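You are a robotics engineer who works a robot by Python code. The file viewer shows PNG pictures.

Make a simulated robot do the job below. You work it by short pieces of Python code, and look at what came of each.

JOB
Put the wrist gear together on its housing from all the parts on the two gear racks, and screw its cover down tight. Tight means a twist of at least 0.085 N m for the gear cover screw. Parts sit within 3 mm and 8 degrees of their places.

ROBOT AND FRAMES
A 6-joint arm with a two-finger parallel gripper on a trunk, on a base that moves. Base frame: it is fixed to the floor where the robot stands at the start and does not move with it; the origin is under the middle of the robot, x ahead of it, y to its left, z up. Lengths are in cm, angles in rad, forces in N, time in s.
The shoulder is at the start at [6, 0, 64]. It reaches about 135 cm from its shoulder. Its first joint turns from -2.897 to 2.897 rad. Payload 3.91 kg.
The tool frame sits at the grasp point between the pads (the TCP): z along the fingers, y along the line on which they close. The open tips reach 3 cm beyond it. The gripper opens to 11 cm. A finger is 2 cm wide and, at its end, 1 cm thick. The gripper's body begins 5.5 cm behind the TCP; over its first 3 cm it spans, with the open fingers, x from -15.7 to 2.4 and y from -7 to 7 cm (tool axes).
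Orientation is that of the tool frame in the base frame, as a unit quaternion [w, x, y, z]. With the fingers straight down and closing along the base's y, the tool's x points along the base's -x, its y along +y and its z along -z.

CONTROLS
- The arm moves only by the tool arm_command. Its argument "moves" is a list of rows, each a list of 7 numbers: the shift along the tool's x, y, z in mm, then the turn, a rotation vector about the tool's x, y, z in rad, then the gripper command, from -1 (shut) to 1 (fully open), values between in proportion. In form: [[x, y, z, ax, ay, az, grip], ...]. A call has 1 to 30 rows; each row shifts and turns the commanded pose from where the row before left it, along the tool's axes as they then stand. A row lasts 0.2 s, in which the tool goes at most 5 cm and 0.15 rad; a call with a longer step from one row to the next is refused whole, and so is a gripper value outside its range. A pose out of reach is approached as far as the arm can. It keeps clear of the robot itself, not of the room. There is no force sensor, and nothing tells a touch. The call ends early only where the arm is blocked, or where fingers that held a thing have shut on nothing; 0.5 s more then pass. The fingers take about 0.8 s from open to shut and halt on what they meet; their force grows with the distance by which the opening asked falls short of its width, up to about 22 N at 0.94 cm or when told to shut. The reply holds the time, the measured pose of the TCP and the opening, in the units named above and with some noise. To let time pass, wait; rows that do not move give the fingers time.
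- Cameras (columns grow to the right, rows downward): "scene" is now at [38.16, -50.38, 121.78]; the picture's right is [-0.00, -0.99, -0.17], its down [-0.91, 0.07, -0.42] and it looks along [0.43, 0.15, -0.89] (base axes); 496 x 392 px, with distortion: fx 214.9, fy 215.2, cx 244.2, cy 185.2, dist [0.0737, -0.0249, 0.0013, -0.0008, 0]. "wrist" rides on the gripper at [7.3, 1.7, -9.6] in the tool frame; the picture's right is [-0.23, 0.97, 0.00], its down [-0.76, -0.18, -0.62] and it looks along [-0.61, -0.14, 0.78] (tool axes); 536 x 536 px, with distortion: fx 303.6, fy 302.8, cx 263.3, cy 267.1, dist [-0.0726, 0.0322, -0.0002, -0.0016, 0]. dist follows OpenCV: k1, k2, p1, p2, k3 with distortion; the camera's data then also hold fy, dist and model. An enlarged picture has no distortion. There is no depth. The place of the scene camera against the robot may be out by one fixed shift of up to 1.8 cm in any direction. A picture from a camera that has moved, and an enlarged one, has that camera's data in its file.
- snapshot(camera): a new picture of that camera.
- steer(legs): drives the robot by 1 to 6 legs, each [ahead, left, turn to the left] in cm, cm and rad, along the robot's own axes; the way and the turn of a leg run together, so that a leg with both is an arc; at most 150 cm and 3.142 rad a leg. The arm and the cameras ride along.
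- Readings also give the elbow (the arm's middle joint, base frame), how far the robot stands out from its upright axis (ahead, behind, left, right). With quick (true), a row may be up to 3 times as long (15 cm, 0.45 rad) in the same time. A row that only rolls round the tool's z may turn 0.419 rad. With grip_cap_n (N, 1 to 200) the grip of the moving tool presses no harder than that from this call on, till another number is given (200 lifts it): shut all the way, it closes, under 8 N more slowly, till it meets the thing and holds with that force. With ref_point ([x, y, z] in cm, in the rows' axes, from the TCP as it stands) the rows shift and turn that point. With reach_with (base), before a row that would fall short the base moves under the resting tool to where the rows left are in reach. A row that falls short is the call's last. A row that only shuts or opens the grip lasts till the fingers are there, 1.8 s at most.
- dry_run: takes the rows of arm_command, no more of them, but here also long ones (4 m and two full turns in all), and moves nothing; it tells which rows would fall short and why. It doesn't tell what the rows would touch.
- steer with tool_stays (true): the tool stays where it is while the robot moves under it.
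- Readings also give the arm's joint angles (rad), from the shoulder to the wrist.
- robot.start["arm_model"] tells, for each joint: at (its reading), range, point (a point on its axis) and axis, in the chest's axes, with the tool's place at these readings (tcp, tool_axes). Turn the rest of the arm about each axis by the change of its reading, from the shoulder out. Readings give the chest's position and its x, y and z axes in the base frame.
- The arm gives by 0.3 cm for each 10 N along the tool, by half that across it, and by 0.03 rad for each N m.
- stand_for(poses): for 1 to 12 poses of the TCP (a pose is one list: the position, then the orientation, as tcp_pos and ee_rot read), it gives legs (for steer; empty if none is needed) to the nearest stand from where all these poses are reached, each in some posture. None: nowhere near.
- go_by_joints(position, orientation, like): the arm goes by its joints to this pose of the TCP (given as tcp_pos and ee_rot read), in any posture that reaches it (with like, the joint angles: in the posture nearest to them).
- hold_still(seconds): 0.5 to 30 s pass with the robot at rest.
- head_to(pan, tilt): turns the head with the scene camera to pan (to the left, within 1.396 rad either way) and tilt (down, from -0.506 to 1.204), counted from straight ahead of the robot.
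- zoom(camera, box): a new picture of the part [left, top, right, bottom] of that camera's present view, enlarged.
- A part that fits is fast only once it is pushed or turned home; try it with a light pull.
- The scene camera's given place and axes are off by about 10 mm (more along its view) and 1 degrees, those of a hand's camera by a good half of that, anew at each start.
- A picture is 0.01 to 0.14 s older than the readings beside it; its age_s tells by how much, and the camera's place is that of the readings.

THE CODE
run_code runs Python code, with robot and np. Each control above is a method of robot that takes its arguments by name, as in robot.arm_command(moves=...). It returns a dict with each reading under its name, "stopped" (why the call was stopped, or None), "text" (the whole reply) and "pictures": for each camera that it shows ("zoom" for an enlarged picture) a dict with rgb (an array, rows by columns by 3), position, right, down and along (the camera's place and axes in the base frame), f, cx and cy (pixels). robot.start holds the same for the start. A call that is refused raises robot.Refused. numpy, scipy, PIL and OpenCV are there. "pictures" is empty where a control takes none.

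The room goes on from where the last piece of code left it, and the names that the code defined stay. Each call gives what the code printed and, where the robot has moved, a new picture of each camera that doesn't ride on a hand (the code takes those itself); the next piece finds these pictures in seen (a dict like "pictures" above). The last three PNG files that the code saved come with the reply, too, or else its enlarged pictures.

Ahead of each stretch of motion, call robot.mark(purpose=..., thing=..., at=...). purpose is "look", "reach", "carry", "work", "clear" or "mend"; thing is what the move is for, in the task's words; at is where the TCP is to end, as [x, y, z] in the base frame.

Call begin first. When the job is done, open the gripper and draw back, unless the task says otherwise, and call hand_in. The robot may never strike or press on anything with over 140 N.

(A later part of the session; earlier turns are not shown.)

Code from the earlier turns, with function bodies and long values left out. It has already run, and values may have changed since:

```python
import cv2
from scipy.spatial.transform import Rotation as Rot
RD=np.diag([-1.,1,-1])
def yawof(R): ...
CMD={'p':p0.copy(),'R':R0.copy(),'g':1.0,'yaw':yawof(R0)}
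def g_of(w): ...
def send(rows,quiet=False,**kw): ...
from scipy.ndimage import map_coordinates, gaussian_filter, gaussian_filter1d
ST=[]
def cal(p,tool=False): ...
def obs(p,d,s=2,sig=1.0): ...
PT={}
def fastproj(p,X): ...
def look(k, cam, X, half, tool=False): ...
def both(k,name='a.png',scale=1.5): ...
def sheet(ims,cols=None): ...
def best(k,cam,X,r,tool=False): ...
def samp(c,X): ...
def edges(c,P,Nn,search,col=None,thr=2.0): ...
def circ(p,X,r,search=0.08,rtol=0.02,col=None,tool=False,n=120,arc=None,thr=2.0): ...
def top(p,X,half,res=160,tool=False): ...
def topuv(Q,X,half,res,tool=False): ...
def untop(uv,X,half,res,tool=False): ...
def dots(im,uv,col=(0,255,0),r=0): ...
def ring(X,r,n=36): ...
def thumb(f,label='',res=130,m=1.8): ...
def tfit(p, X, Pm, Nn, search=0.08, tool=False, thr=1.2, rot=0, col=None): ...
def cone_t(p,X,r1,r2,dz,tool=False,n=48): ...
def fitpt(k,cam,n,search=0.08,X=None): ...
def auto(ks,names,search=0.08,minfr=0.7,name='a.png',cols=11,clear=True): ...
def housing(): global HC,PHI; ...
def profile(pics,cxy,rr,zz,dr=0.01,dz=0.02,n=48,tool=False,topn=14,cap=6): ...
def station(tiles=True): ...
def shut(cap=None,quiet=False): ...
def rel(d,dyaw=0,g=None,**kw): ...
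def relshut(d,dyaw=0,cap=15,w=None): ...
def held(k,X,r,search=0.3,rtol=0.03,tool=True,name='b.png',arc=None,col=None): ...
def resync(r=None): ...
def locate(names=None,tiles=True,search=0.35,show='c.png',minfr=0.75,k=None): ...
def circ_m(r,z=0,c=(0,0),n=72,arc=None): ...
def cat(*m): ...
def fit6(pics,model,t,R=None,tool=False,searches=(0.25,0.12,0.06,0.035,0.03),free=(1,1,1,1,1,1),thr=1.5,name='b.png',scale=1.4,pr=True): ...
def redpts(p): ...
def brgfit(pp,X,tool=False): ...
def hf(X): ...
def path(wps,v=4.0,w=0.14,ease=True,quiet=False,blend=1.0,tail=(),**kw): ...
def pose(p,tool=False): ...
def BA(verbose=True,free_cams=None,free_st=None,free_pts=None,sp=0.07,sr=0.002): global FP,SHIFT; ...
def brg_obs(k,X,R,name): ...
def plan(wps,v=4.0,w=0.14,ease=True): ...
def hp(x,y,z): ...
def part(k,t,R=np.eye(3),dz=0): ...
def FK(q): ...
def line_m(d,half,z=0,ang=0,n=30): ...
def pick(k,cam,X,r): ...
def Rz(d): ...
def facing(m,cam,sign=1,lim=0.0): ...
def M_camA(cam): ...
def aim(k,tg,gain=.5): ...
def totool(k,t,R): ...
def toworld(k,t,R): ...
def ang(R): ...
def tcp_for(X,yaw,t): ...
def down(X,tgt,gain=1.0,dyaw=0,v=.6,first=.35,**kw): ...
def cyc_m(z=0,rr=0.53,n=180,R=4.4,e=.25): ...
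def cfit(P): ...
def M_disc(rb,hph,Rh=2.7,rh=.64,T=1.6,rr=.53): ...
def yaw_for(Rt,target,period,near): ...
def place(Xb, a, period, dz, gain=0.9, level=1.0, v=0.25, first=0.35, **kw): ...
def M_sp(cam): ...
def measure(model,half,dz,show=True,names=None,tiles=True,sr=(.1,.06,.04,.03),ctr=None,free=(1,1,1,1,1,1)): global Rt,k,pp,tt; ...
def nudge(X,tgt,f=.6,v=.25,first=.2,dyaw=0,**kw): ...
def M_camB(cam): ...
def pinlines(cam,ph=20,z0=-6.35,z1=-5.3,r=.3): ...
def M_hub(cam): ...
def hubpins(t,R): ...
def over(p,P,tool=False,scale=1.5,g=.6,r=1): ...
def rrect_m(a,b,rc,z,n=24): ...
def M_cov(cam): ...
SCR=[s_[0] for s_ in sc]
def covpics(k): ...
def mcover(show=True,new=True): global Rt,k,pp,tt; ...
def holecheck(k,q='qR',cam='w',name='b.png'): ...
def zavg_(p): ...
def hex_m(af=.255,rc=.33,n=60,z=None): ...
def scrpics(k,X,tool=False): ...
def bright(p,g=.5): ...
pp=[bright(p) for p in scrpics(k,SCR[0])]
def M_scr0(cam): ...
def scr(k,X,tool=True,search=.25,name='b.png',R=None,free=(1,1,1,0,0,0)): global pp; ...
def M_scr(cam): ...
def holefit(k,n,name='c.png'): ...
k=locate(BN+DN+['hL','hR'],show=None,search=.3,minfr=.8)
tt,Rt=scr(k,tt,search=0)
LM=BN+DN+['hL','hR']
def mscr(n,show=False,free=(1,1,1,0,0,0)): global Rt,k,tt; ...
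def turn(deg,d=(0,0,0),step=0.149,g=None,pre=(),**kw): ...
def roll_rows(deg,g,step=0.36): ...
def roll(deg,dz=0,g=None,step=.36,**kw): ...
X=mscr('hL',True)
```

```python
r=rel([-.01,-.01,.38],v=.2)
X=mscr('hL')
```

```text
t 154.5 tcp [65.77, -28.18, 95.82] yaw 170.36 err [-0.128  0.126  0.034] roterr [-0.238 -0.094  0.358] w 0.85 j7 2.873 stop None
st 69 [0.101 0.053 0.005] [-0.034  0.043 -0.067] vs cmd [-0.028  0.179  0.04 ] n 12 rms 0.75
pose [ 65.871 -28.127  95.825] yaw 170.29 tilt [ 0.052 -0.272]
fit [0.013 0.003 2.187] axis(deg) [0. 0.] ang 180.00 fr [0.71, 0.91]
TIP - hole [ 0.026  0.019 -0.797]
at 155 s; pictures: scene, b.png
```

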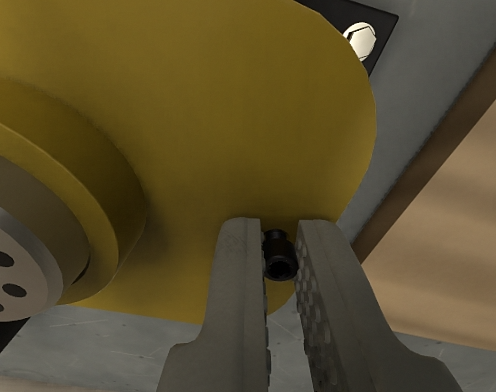

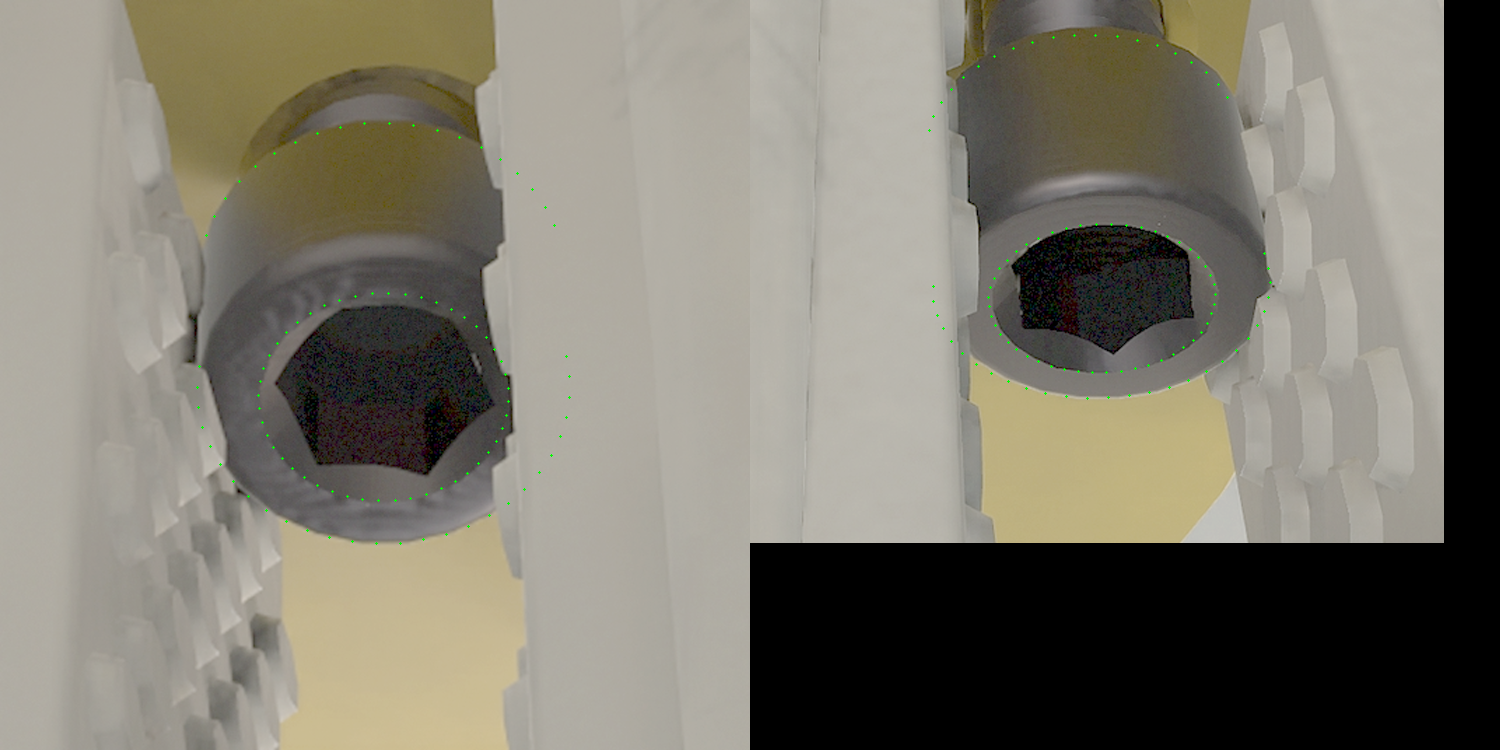

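```python
GO=g_of(1.9)
def windback(deg=330,d=(0,0,0)):
    rows=[np.r_[CMD['R'].T@np.array(d,float)*10,0,0,0,GO],np.r_[np.zeros(6),GO]]+roll_rows(deg,GO,.41)
    r=send(rows);CMD['yaw']+=deg
    if r['stopped']: print(r['text']);resync();raise RuntimeError('stopped')
    return r
def mfree(n):
    global k,tt,Rt
    top_=toworld(k,tt,Rt)[0]
    k=locate([q for q in LM if q!=n],show=None,search=.3,minfr=.8)
    tt,Rt=scr(k,totool(k,top_,np.eye(3))[0],search=0);X=toworld(k,tt,Rt)[0];print('head gap %.3f'%(X[2]-.6-PT[n][2]),'xy',(X-PT[n])[:2],'tips above cover %.3f'%(ST[k]['p'][2]-3.04-PT[n][2]));return X
r=windback(330,[0,0,-.2])
X=mfree('hL')
```

```text
t 158.6 tcp [65.93, -28.26, 95.89] yaw 139.87 err [0.032 0.046 0.304] roterr [ 0.362 -0.01  -0.133] w 1.88 j7 -2.887 stop None
st 70 [ 0.031  0.037 -0.092] [-0.137 -0.004  0.115] vs cmd [0.062 0.083 0.212] n 15 rms 0.35
pose [ 65.961 -28.223  95.798] yaw 139.98 tilt [0.013 0.225]
fit [-0.103 -0.007  2.162] axis(deg) [ 0. -0.] ang -180.00 fr [0.96, 0.98]
head gap 0.401 xy [0.027 0.026] tips above cover 0.123
at 159 s; pictures: scene, b.png
```

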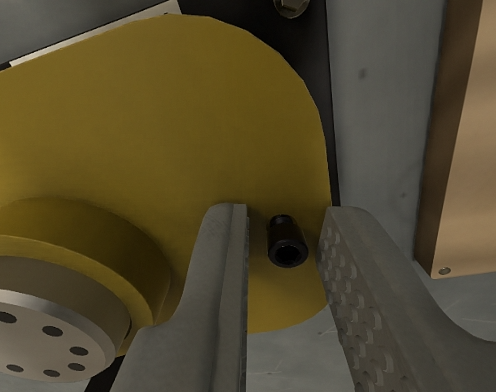

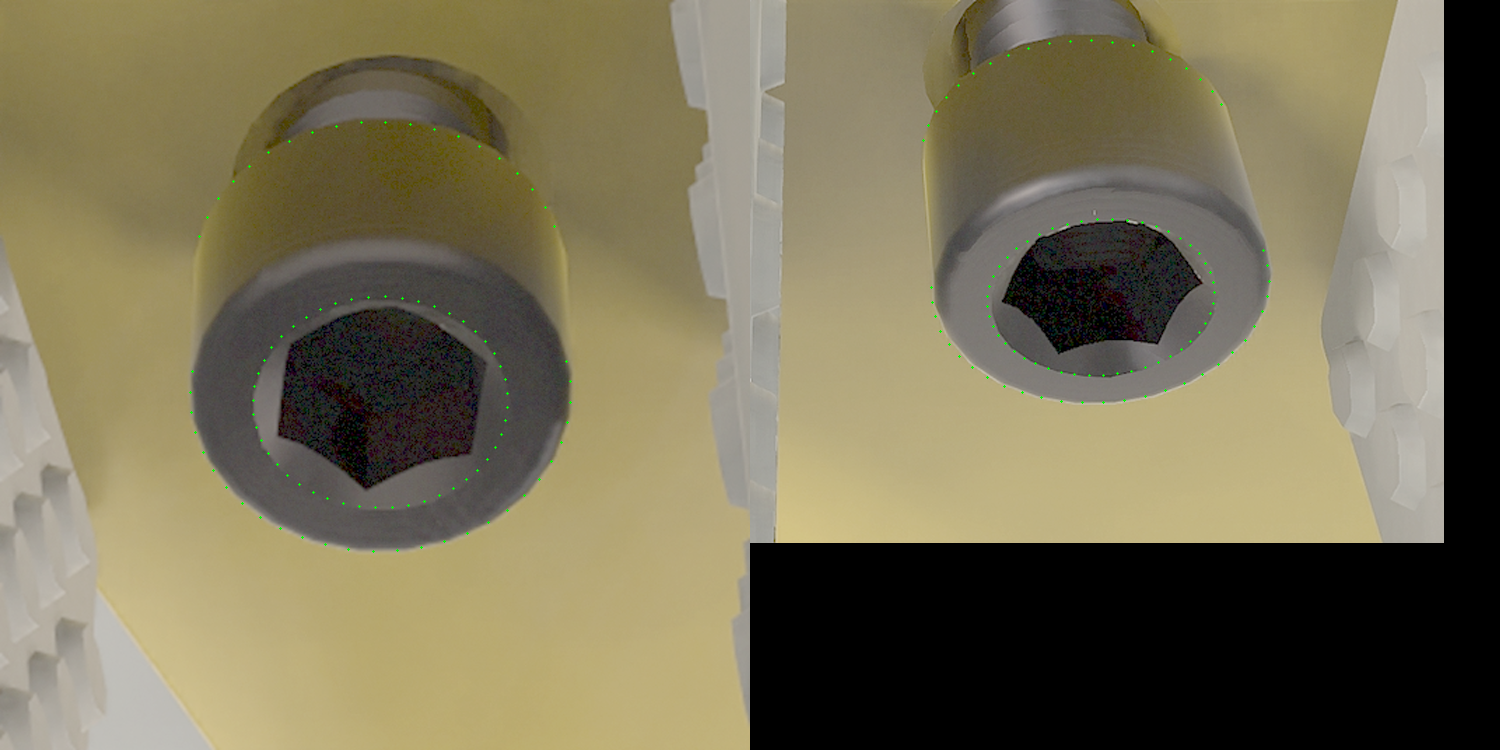

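```python
def stroke(n,deg=-330,tips=.17,f=.55):
    d=ST[k]['R']@np.r_[tt[:2],0]*f
    if np.linalg.norm(tt[:2])<.05: d*=0
    dz=tips-(ST[k]['p'][2]-3.04-PT[n][2]);d[2]=dz*.7 if abs(dz)>.04 else 0
    rows=([np.r_[CMD['R'].T@d*10,0,0,0,g_of(1.55)]] if d.any() else [])+[np.r_[np.zeros(6),-1]]+roll_rows(deg,-1,.38)
    r=send(rows);CMD['yaw']+=deg
    if r['stopped']: print(r['text']);resync();raise RuntimeError('stopped')
    return r
r=stroke('hL');X=mfree('hL')
```

```text
t 163.2 tcp [65.88, -28.22, 95.77] yaw 169.90 err [0.022 0.046 0.151] roterr [ 0.333 -0.144 -0.098] w 0.89 j7 2.871 stop None
st 71 [-0.002  0.061 -0.023] [-0.128 -0.082  0.087] vs cmd [0.02  0.107 0.128] n 11 rms 0.67
pose [ 65.878 -28.159  95.747] yaw 169.99 tilt [0.226 0.205]
fit [ 0.01  -0.024  2.13 ] axis(deg) [-0.  0.] ang -180.00 fr [0.61, 0.76]
head gap 0.382 xy [0.04 0.04] tips above cover 0.072
at 163 s; pictures: scene, b.png
```

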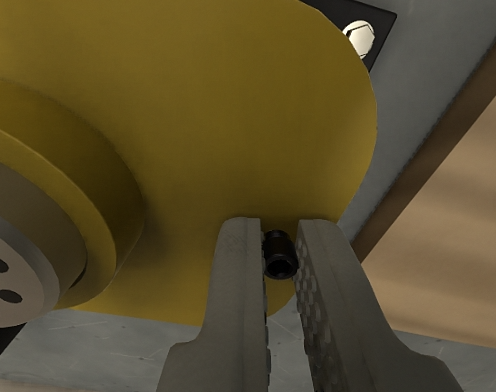

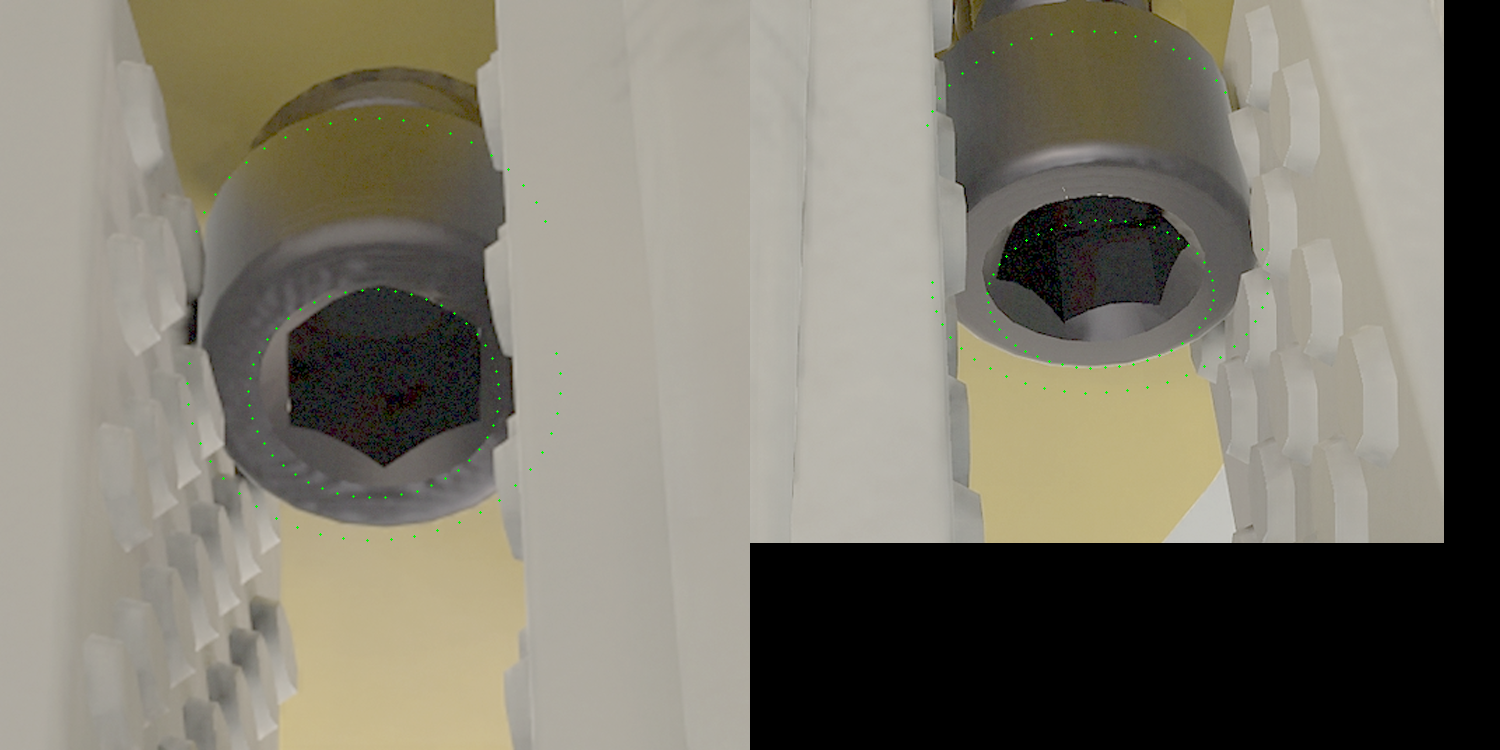

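```python
def score(pics,model,t,R,tool,cap=12):
    tot=0
    for p in pics:
        if 'G' not in p:
            g=gaussian_filter(p['rgb'].astype(np.float32),(1.8,1.8,0));p['G']=np.dstack([cv2.Sobel(g,cv2.CV_32F,1,0)/8,cv2.Sobel(g,cv2.CV_32F,0,1)/8])
        c=cal(p,tool);Pm,Nm=model(R.T@(c['position']-t)) if callable(model) else model
        P=t+Pm@R.T;T=np.cross(R[:,2],Nm@R.T);uv=fastproj(c,P);d=fastproj(c,P+T*.01)-uv;n=np.c_[d[:,1],-d[:,0]];n/=np.linalg.norm(n,axis=1,keepdims=True)+1e-9
        H,W=p['rgb'].shape[:2];u=np.clip(np.round(uv).astype(int),0,[W-1,H-1]);G=p['G'][u[:,1],u[:,0]]
        tot+=np.minimum(np.linalg.norm(G[:,:3]*n[:,:1]+G[:,3:]*n[:,1:],axis=1),cap).mean()
    return tot
def hexang(pp,t,R,tool):
    m=hex_m();a=np.arange(0,60,1.);s=np.array([score(pp,lambda cam:facing(m,cam,-1,-.15),t,R@Rz(x),tool) for x in a]);s=gaussian_filter1d(s,2,mode='wrap');return a[s.argmax()]
def mfree(n,adv=0,show=False,new=True):
    global k,tt,Rt,pp,HEX
    top_=np.r_[SXY[n],toworld(k,tt,Rt)[0][2]-adv]
    if new:
        k=locate([q for q in LM if q!=n],show=None,search=.3,minfr=.8)
        pp=[bright(p) for p in scrpics(k,top_)]
    if show: both(k)
    t0=totool(k,top_,np.eye(3))[0];c=[t0+[a,b,z] for a in(-.03,0,.03) for b in(-.03,0,.03) for z in np.arange(-.14,.141,.015)]
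    t0=c[int(np.argmax([score(pp,M_scr0,q,RD,True) for q in c]))]
    tt,Rt=fit6(pp,M_scr0,t0,RD,True,(.03,.02,.015),(1,1,1,0,0,0),name=None);a=hexang(pp,tt,RD,True)
    fit6(pp,lambda cam:cat(M_scr0(cam),hex_m()),tt,RD@Rz(a),True,(.01,),(0,0,0,0,0,0),pr=False)
    X=toworld(k,tt,Rt)[0];HEX[n]=(yawof(ST[k]['R'])+a)%60
    print('head gap %.3f'%(X[2]-.6-PT[n][2]),'xy',(X-PT[n])[:2],'tips above cover %.3f'%(ST[k]['p'][2]-3.04-PT[n][2]),'hex in tool',a,'world %.1f'%HEX[n]);return X
HEX={};SXY={'hL':PT['hL'][:2]+.025,'hR':PT['qR'][:2]}
X=mfree('hL',.07,new=False)
r=windback(330,[0,0,.05]);X=mfree('hL')
```

```text
fit [-0.009 -0.     2.21 ] axis(deg) [0. 0.] ang 180.00 fr [0.77, 0.91]
head gap 0.302 xy [0.018 0.02 ] tips above cover 0.072 hex in tool 19.0 world 9.0
t 167.6 tcp [66.04, -28.16, 95.87] yaw 140.38 err [0.182 0.106 0.201] roterr [ 0.323 -0.118  0.376] w 1.91 j7 -2.896 stop None
st 72 [-0.226  0.071 -0.095] [-0.12   0.106  0.114] vs cmd [-0.044  0.177  0.107] n 15 rms 0.34
pose [ 65.814 -28.089  95.775] yaw 140.49 tilt [0.01  0.204]
fit [0.102 0.003 2.233] axis(deg) [ 0. -0.] ang 180.00 fr [0.91, 0.95]
head gap 0.308 xy [0.03  0.022] tips above cover 0.100 hex in tool 49.0 world 9.5
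at 168 s; pictures: scene, b.png
```

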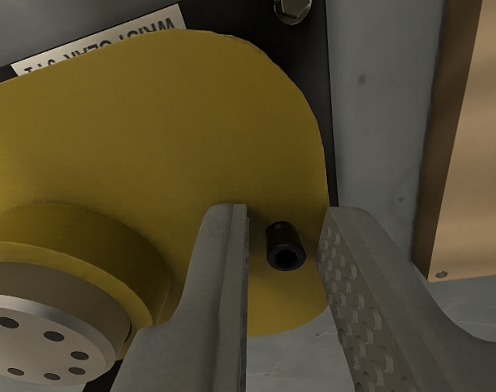

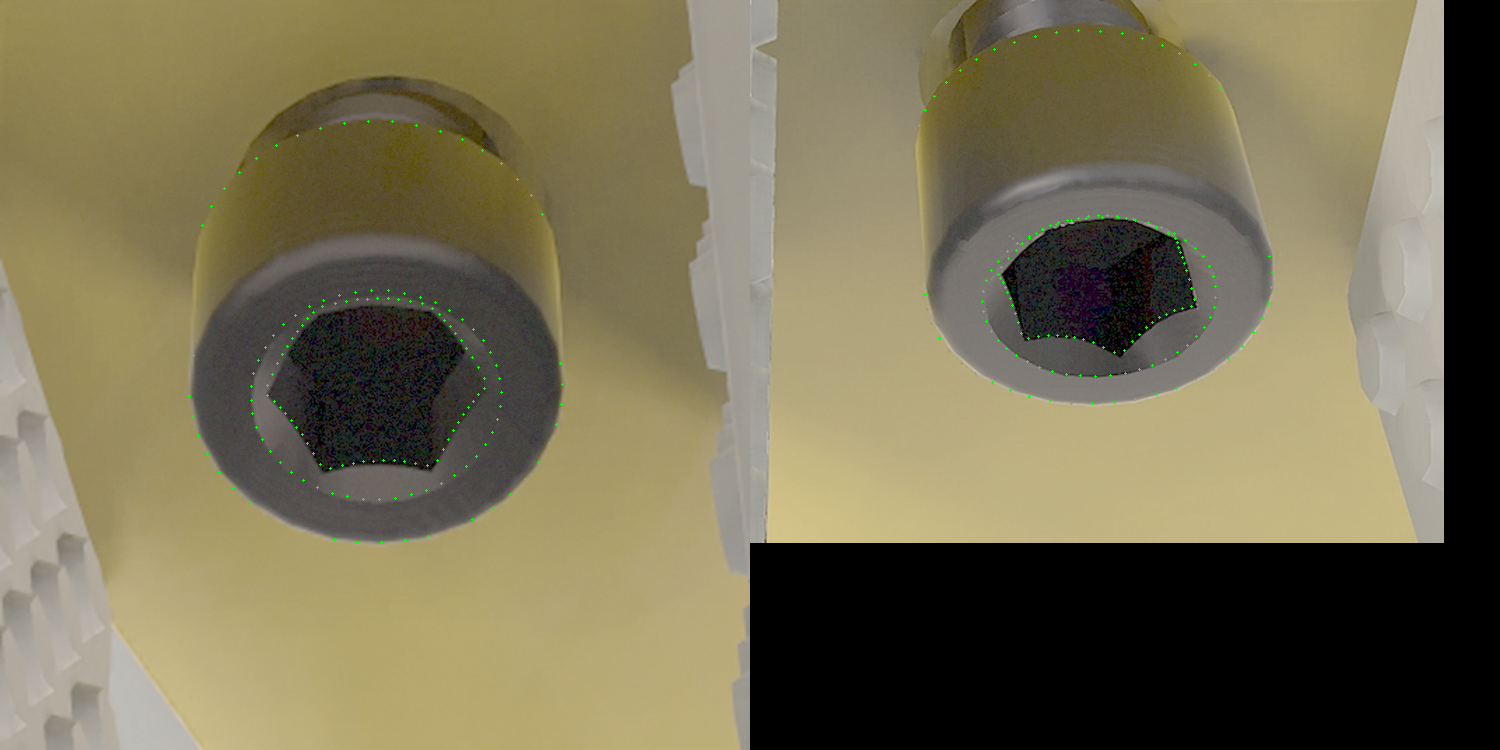

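```python
for i in range(2):
    r=stroke('hL');r=windback(330);X=mfree('hL',.092)
r=stroke('hL',tips=.14);X=mfree('hL',.092,True)
```

```text
t 172.1 tcp [66.08, -28.21, 95.87] yaw 170.02 err [0.18  0.093 0.153] roterr [0.248 0.208 0.016] w 0.86 j7 2.873 stop None
t 176.4 tcp [65.91, -28.24, 95.91] yaw 140.48 err [0.01  0.063 0.193] roterr [0.186 0.176 0.484] w 1.9 j7 -2.892 stop None
st 73 [0.03  0.087 0.038] [-0.224  0.034  0.008] vs cmd [0.04 0.15 0.23] n 16 rms 0.50
pose [ 65.94  -28.153  95.948] yaw 140.49 tilt [-0.211 -0.039]
fit [-0.042  0.022  2.497] axis(deg) [0. 0.] ang 180.00 fr [0.89, 0.9]
head gap 0.216 xy [0.024 0.025] tips above cover 0.273 hex in tool 16.0 world 36.5
t 181.0 tcp [65.92, -28.28, 95.89] yaw 170.24 err [0.02  0.023 0.244] roterr [ 0.114 -0.01   0.244] w 0.87 j7 2.873 stop None
t 185.3 tcp [65.77, -28.17, 95.69] yaw 140.27 err [-0.13   0.133  0.044] roterr [ 0.176 -0.186  0.269] w 1.85 j7 -2.892 stop None
st 74 [0.046 0.032 0.024] [-0.132  0.084  0.091] vs cmd [-0.083  0.165  0.068] n 15 rms 0.30
pose [ 65.816 -28.138  95.714] yaw 140.36 tilt [0.102 0.045]
fit [ 0.059 -0.037  2.356] axis(deg) [ 0. -0.] ang 180.00 fr [0.92, 0.95]
head gap 0.123 xy [0.029 0.024] tips above cover 0.039 hex in tool 52.0 world 12.4
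t 189.8 tcp [65.82, -28.17, 95.65] yaw 170.24 err [-0.118  0.138 -0.067] roterr [0.02  0.228 0.244] w 0.86 j7 2.873 stop None
st 75 [0.042 0.029 0.018] [-0.043  0.038 -0.148] vs cmd [-0.075  0.167 -0.048] n 11 rms 0.54
pose [ 65.862 -28.141  95.668] yaw 170.10 tilt [-0.266 -0.023]
fit [ 0.031 -0.001  2.404] axis(deg) [ 0. -0.] ang 180.00 fr [0.71, 0.97]
head gap 0.029 xy [0.021 0.023] tips above cover -0.007 hex in tool 49.0 world 39.1
at 190 s; pictures: scene, a.png, b.png
```

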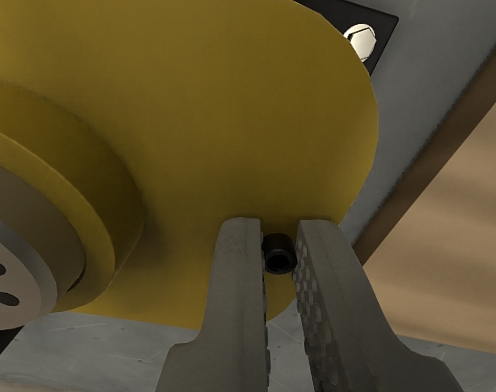

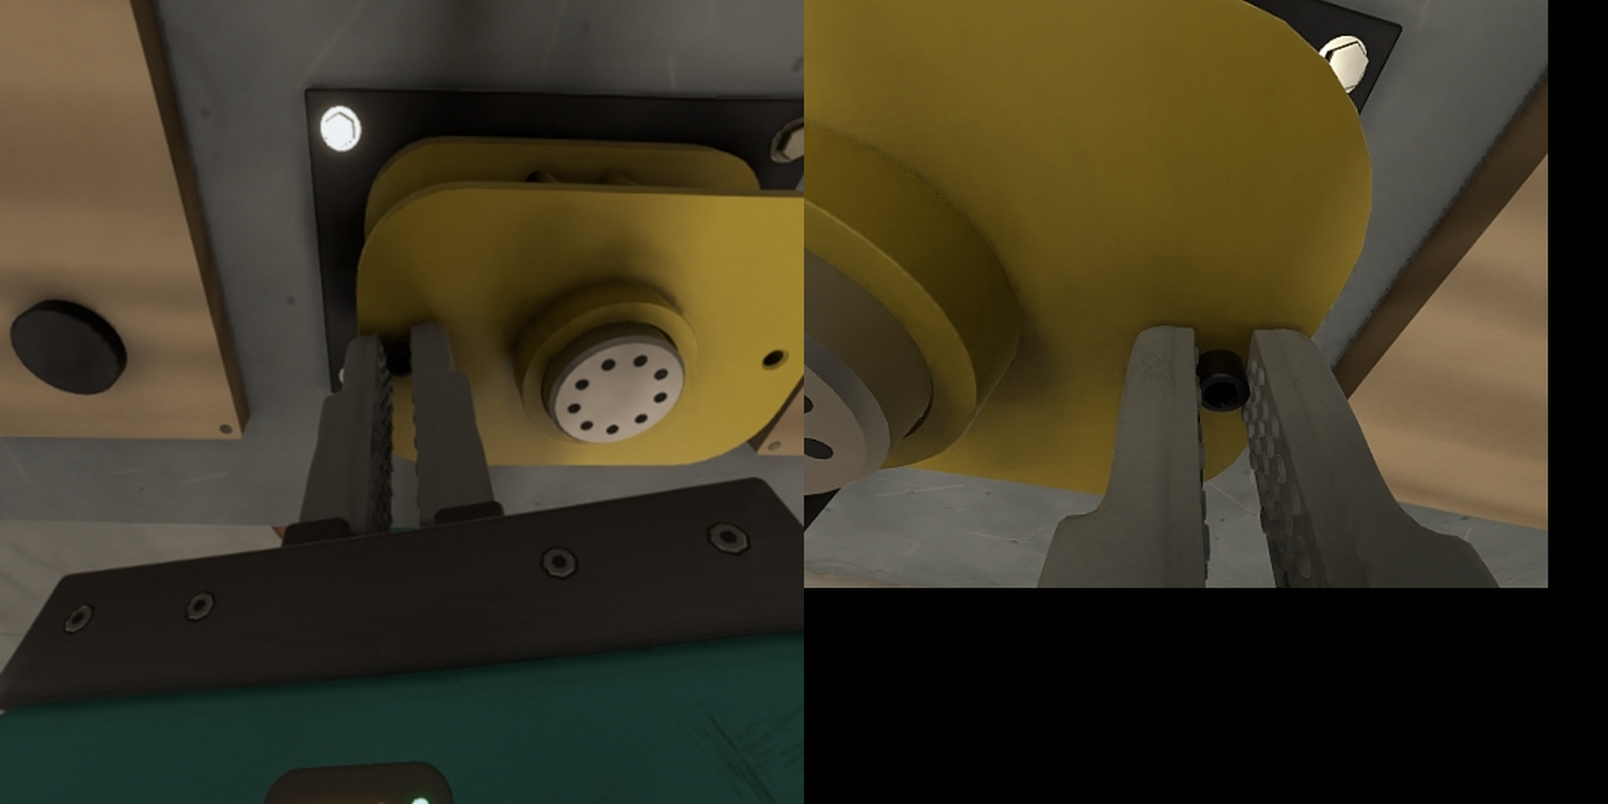

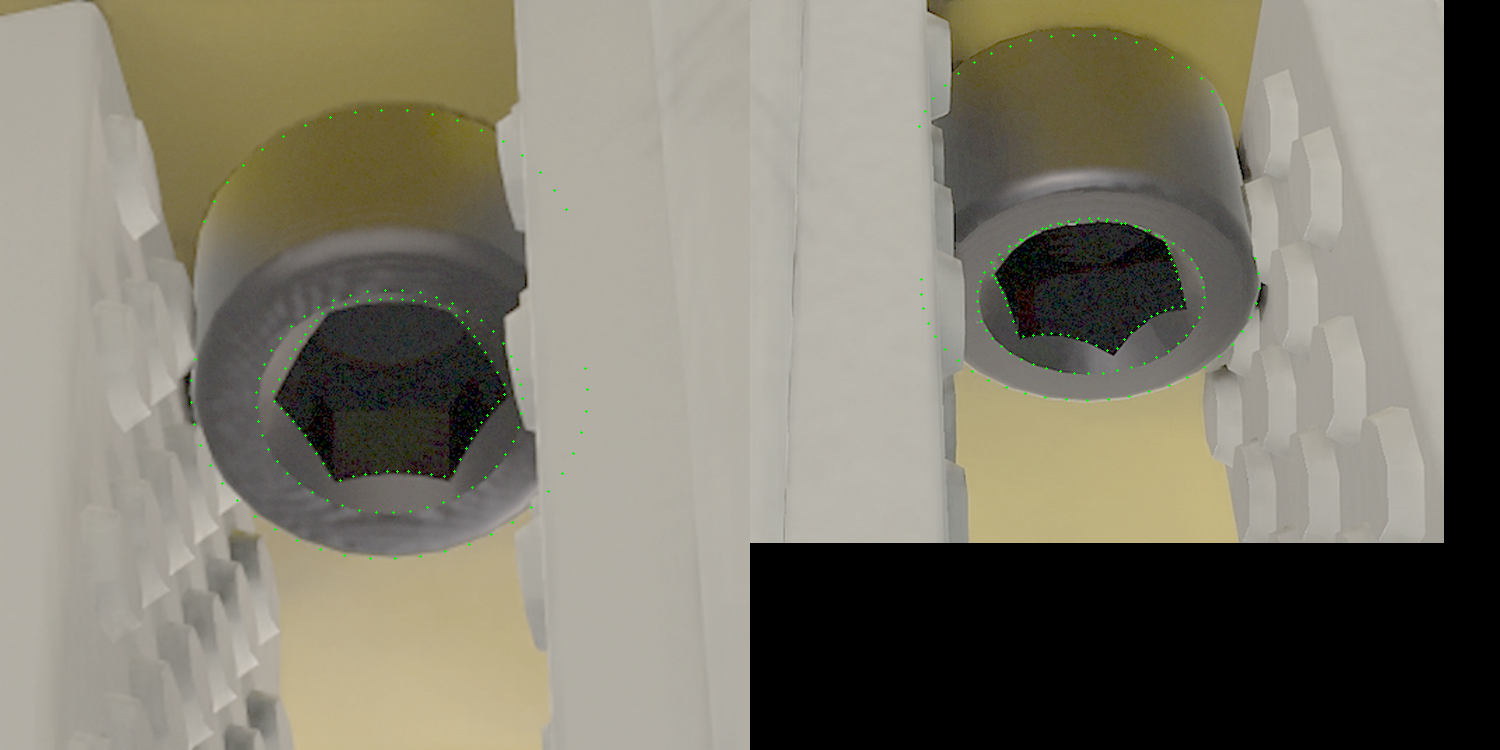

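```python
TOPS={'hL':X.copy()}
robot.mark(purpose='clear',thing='first cover screw',at=[65.87,-28.15,99])
r=send([[0,0,0,0,0,0,g_of(2.2)]])
MEAN=np.array([0.0,.05,.17])
robot.mark(purpose='reach',thing='second cover screw',at=[42.35,-67.96,90.0])
c=CMD['p'].copy();g=np.r_[SCR[1][:2],91.7]-MEAN
r=path([(c+[0,0,1.5],None,None),(c+[0,0,2.9],-185,None),(c+[-1,-1.6,3.9],-178,None),(g+[5,8.5,7],-82,g_of(2.5)),(g+[1,1.7,4.6],-58,None),(g+[0,0,1.8],-50,None),(g,-50,None)],v=3.0)
k=station(False);tS,RS=scr(k,SCR[1],False);print(totool(k,tS,RS)[0])
```

```text
t 190.8 tcp [65.84, -28.21, 95.96] yaw 170.24 err [-0.098  0.098  0.243] roterr [-0.    -0.     0.244] w 2.17 j7 2.869 stop None
t 195.5 tcp [42.56, -68.09, 91.46] yaw -49.90 err [ 0.214 -0.076 -0.07 ] roterr [-0.097 -0.208  0.098] w 2.49 j7 -0.211 stop None
centre [ 42.391 -67.944  87.805] miss 0.004 r [0.488, 0.49] fr [0.79, 0.63]
fit [ 42.394 -67.941  87.842] axis(deg) [0. 0.] ang -0.00 fr [0.82, 0.94]
[ 0.234 -0.037  3.617]
at 195 s; pictures: scene, b.png
```

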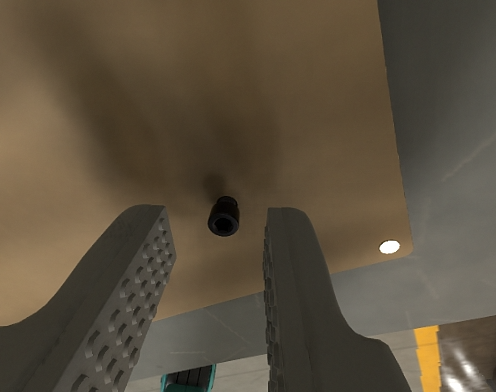

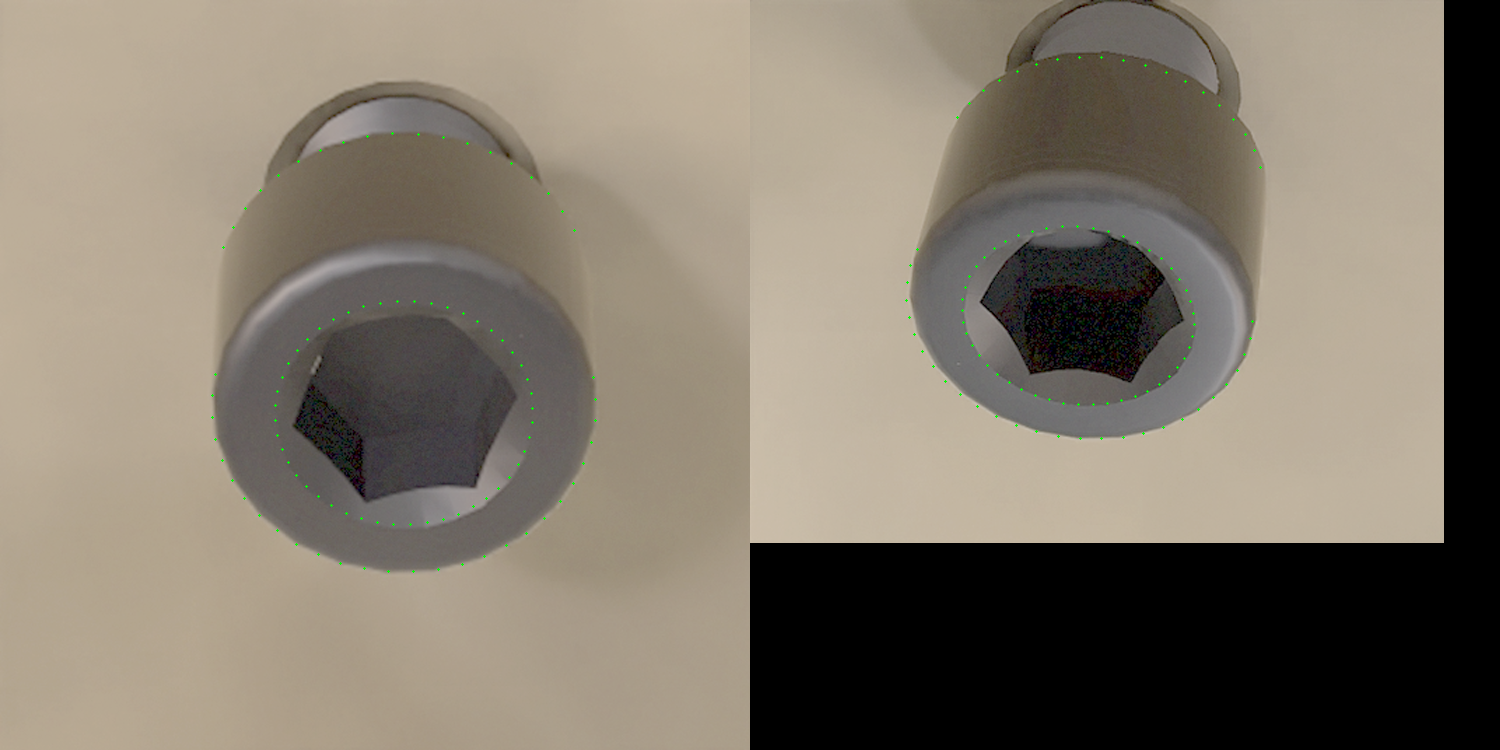

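```python
tg=aim(k,tS+[0,0,2.25],.55)
r=path([(tg+[0,0,.8],None,g_of(2.0)),(tg,None,None)],v=.6)
k=station(False);tt,Rt=scr(k,totool(k,tS,RS)[0])
```

```text
t 196.9 tcp [42.4, -68.13, 90.0] yaw -49.95 err [ 0.124 -0.209 -0.054] roterr [ 0.055 -0.152  0.049] w 2.1 j7 -0.211 stop None
centre [ 0.171 -0.081  2.177] miss 0.004 r [0.485, 0.482] fr [0.72, 0.42]
fit [ 0.167 -0.079  2.149] axis(deg) [0. 0.] ang 180.00 fr [0.97, 0.97]
at 197 s; pictures: scene, b.png
```

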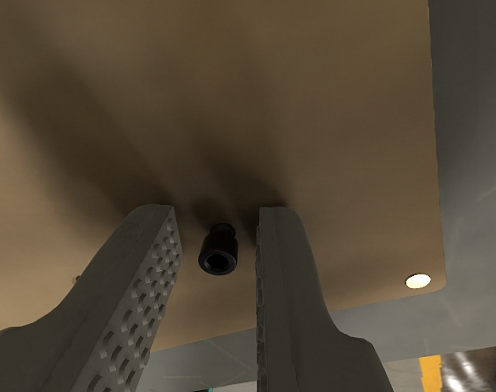

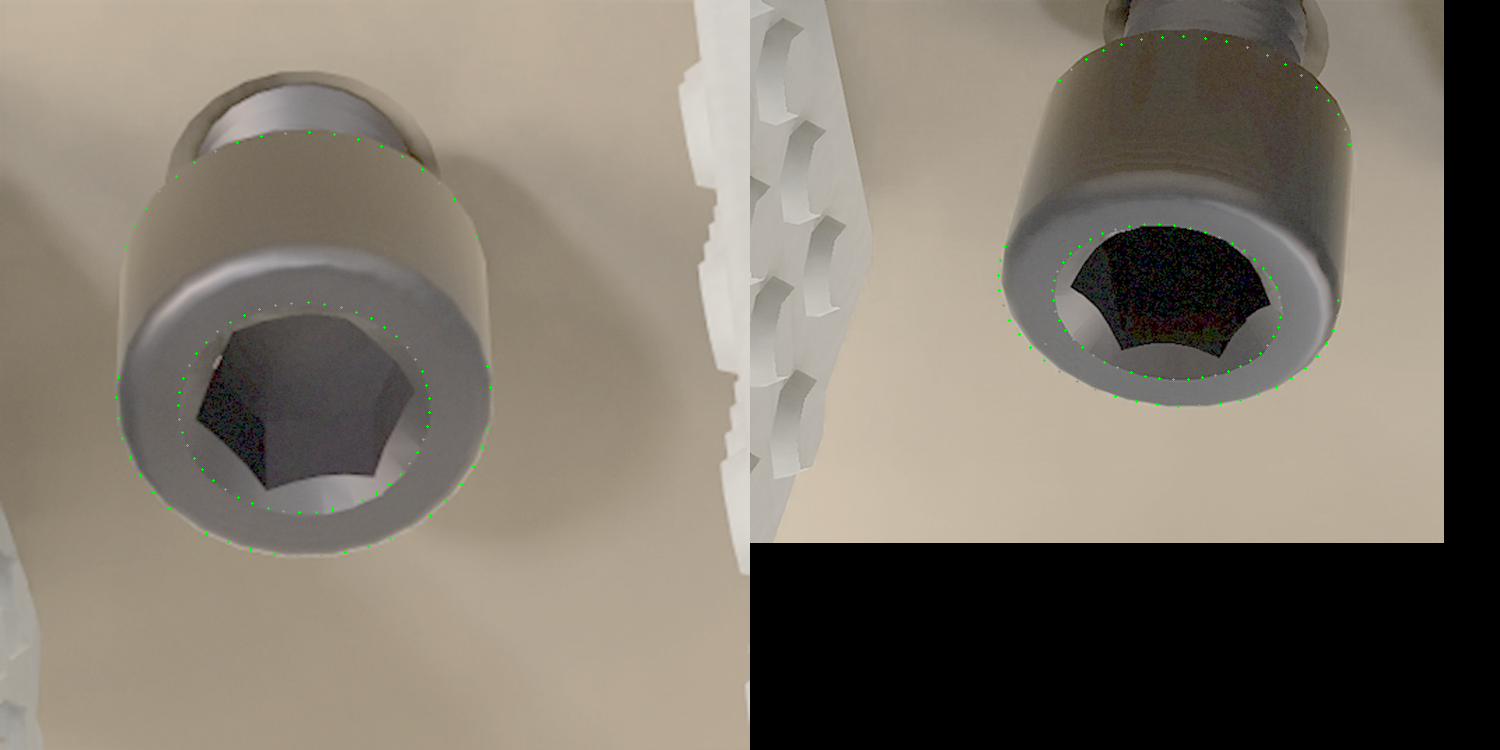

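```python
r=rel(ST[k]['R']@[.12,-.06,-.07],0,g_of(1.6),tail=(None,-1))
robot.mark(purpose='carry',thing='second cover screw',at=[60.7,-39.87,95.95])
r=rel([0,0,2.2],v=.6)
k=station(False);tt,Rt=scr(k,[0,0,2.25])
qq=[bright(look(k,c_,[0,0,3.1],1.4,True)) for c_ in 'wh'];_=fit6(qq,M_scr,tt,Rt,True,(.04,.03,.02),(1,1,1,1,1,0),name='a.png')
```

```text
t 197.8 tcp [42.38, -67.92, 90.28] yaw -49.95 err [ 0.228 -0.052  0.156] roterr [ 0.104 -0.048  0.049] w 0.88 j7 -0.211 stop None
t 199.6 tcp [42.41, -67.81, 92.39] yaw -49.95 err [0.258 0.058 0.066] roterr [ 0.104 -0.048  0.049] w 0.88 j7 -0.209 stop None
centre [-0.003  0.003  2.341] miss 0.003 r [0.487, 0.476] fr [0.49, 0.49]
fit [-0.007  0.003  2.318] axis(deg) [0. 0.] ang 180.00 fr [0.77, 0.91]
fit [-0.008  0.001  2.316] axis(deg) [-0.102  0.229] ang -180.00 fr [0.84, 0.97]
at 200 s; pictures: scene, b.png, a.png
```

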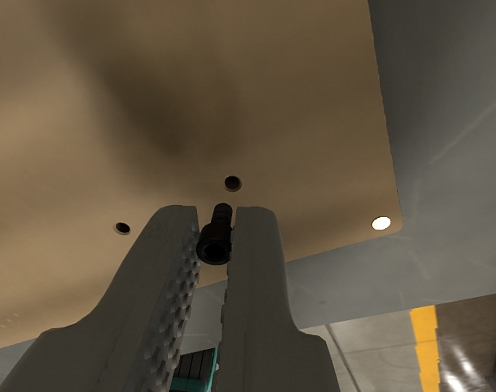

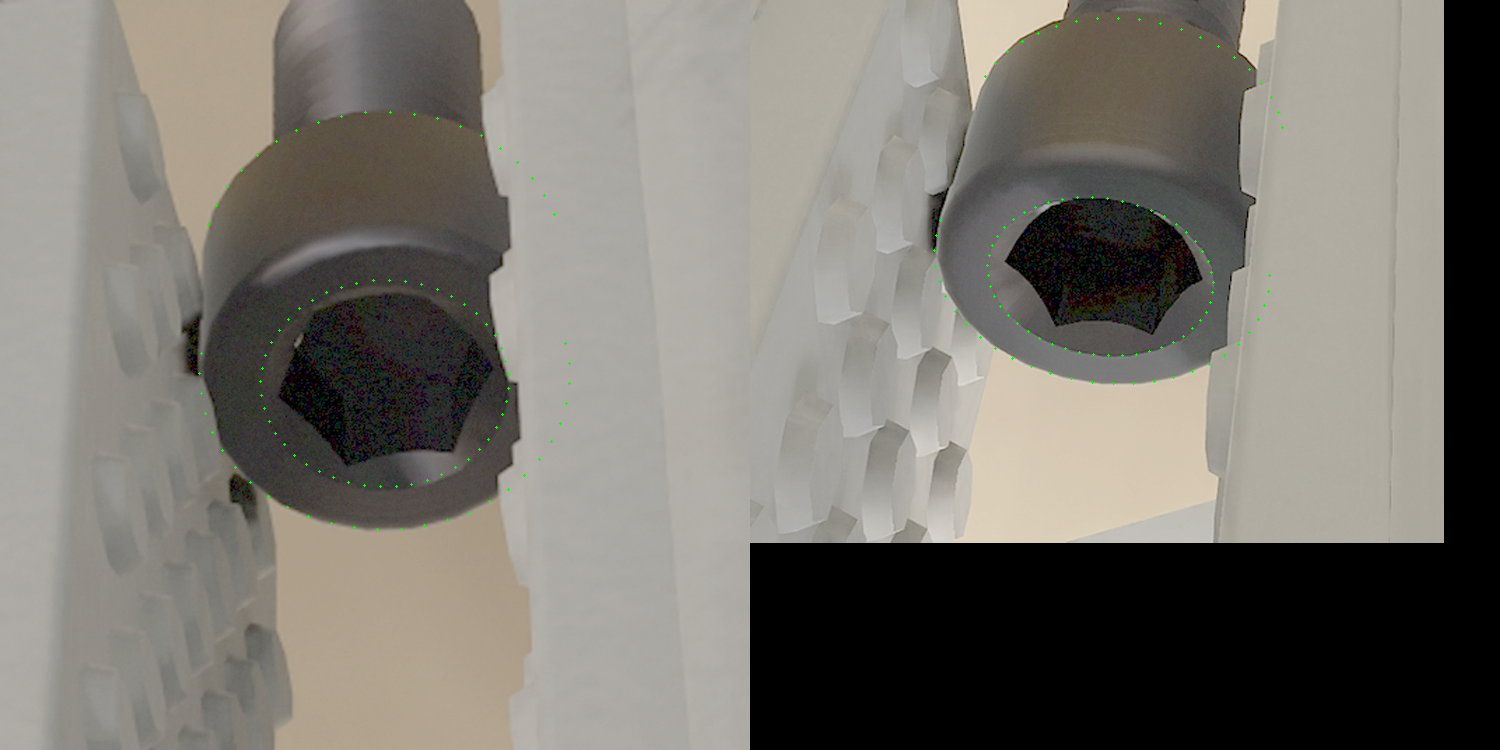

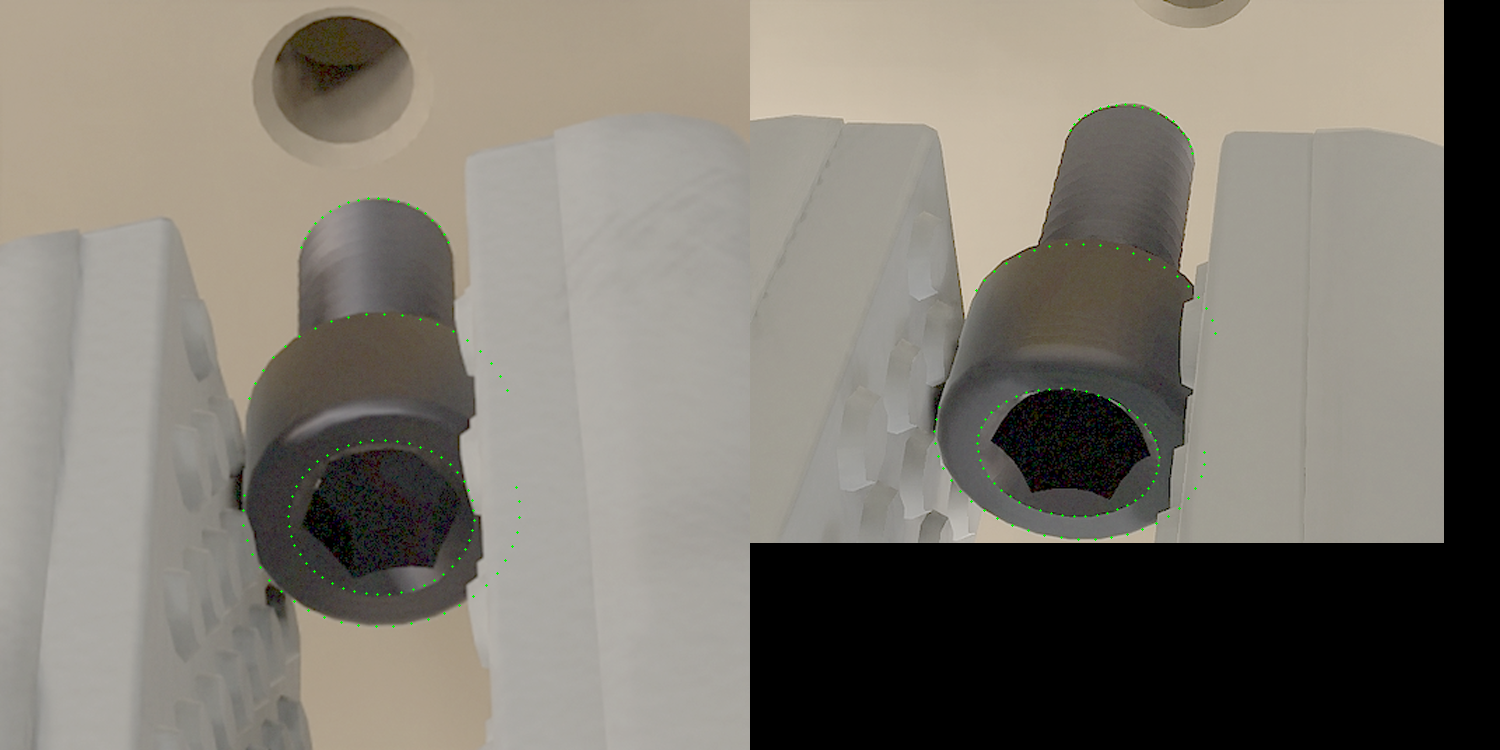

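```python
tg=tcp_for(PT['hR']+[0,0,1.0],129,tt+[0,0,1.8])-np.array([0,.08,.19])
robot.mark(purpose='carry',thing='second cover screw',at=[float(x) for x in tg-[0,0,1.7]])
c=CMD['p'].copy()
r=path([(c+[3,4.5,5.0],-25,None),(np.r_[tg[:2]-[2.5,4],99.3],105,None),(tg,129,None)],v=3.0)
k=locate(LM,show=None,search=.35,minfr=.8);both(k)
tt,Rt=scr(k,tt,search=0)
X=toworld(k,tt-Rt[:,2]*1.8,Rt)[0];print('TIP - hole',X-PT['hR'])
h_=holefit(k,'hR');print('hole world',toworld(k,h_,RD)[0],PT['hR'],PT['qR'])
```

```text
t 205.1 tcp [60.78, -39.87, 97.6] yaw 129.07 err [0.074 0.097 0.037] roterr [-0.049 -0.103  0.073] w 0.88 j7 -2.885 stop None
bad [((79, 'hB', 'hR'), 7.7)]
st 79 [-0.034 -0.061 -0.037] [-0.155  0.077  0.018] vs cmd [ 0.04   0.035 -0.   ] n 14 rms 1.61
pose [ 60.746 -39.931  97.563] yaw 129.09 tilt [ 0.027 -0.204]
fit [-0.012  0.001  2.314] axis(deg) [ 0. -0.] ang -180.00 fr [0.75, 0.91]
TIP - hole [ 0.039 -0.055  0.815]
centre [-0.066 -0.016  4.991] miss 0.005 r [0.333, 0.335] fr [0.78, 1.0]
fit [-0.063 -0.012  4.895] axis(deg) [0.175 0.108] ang -50.91 fr [0.65, 0.76]
hole world [ 60.718 -39.892  92.668] [ 60.7   -39.883  92.635] [ 60.711 -39.873  91.825]
at 205 s; pictures: scene, a.png, b.png, c.png
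```

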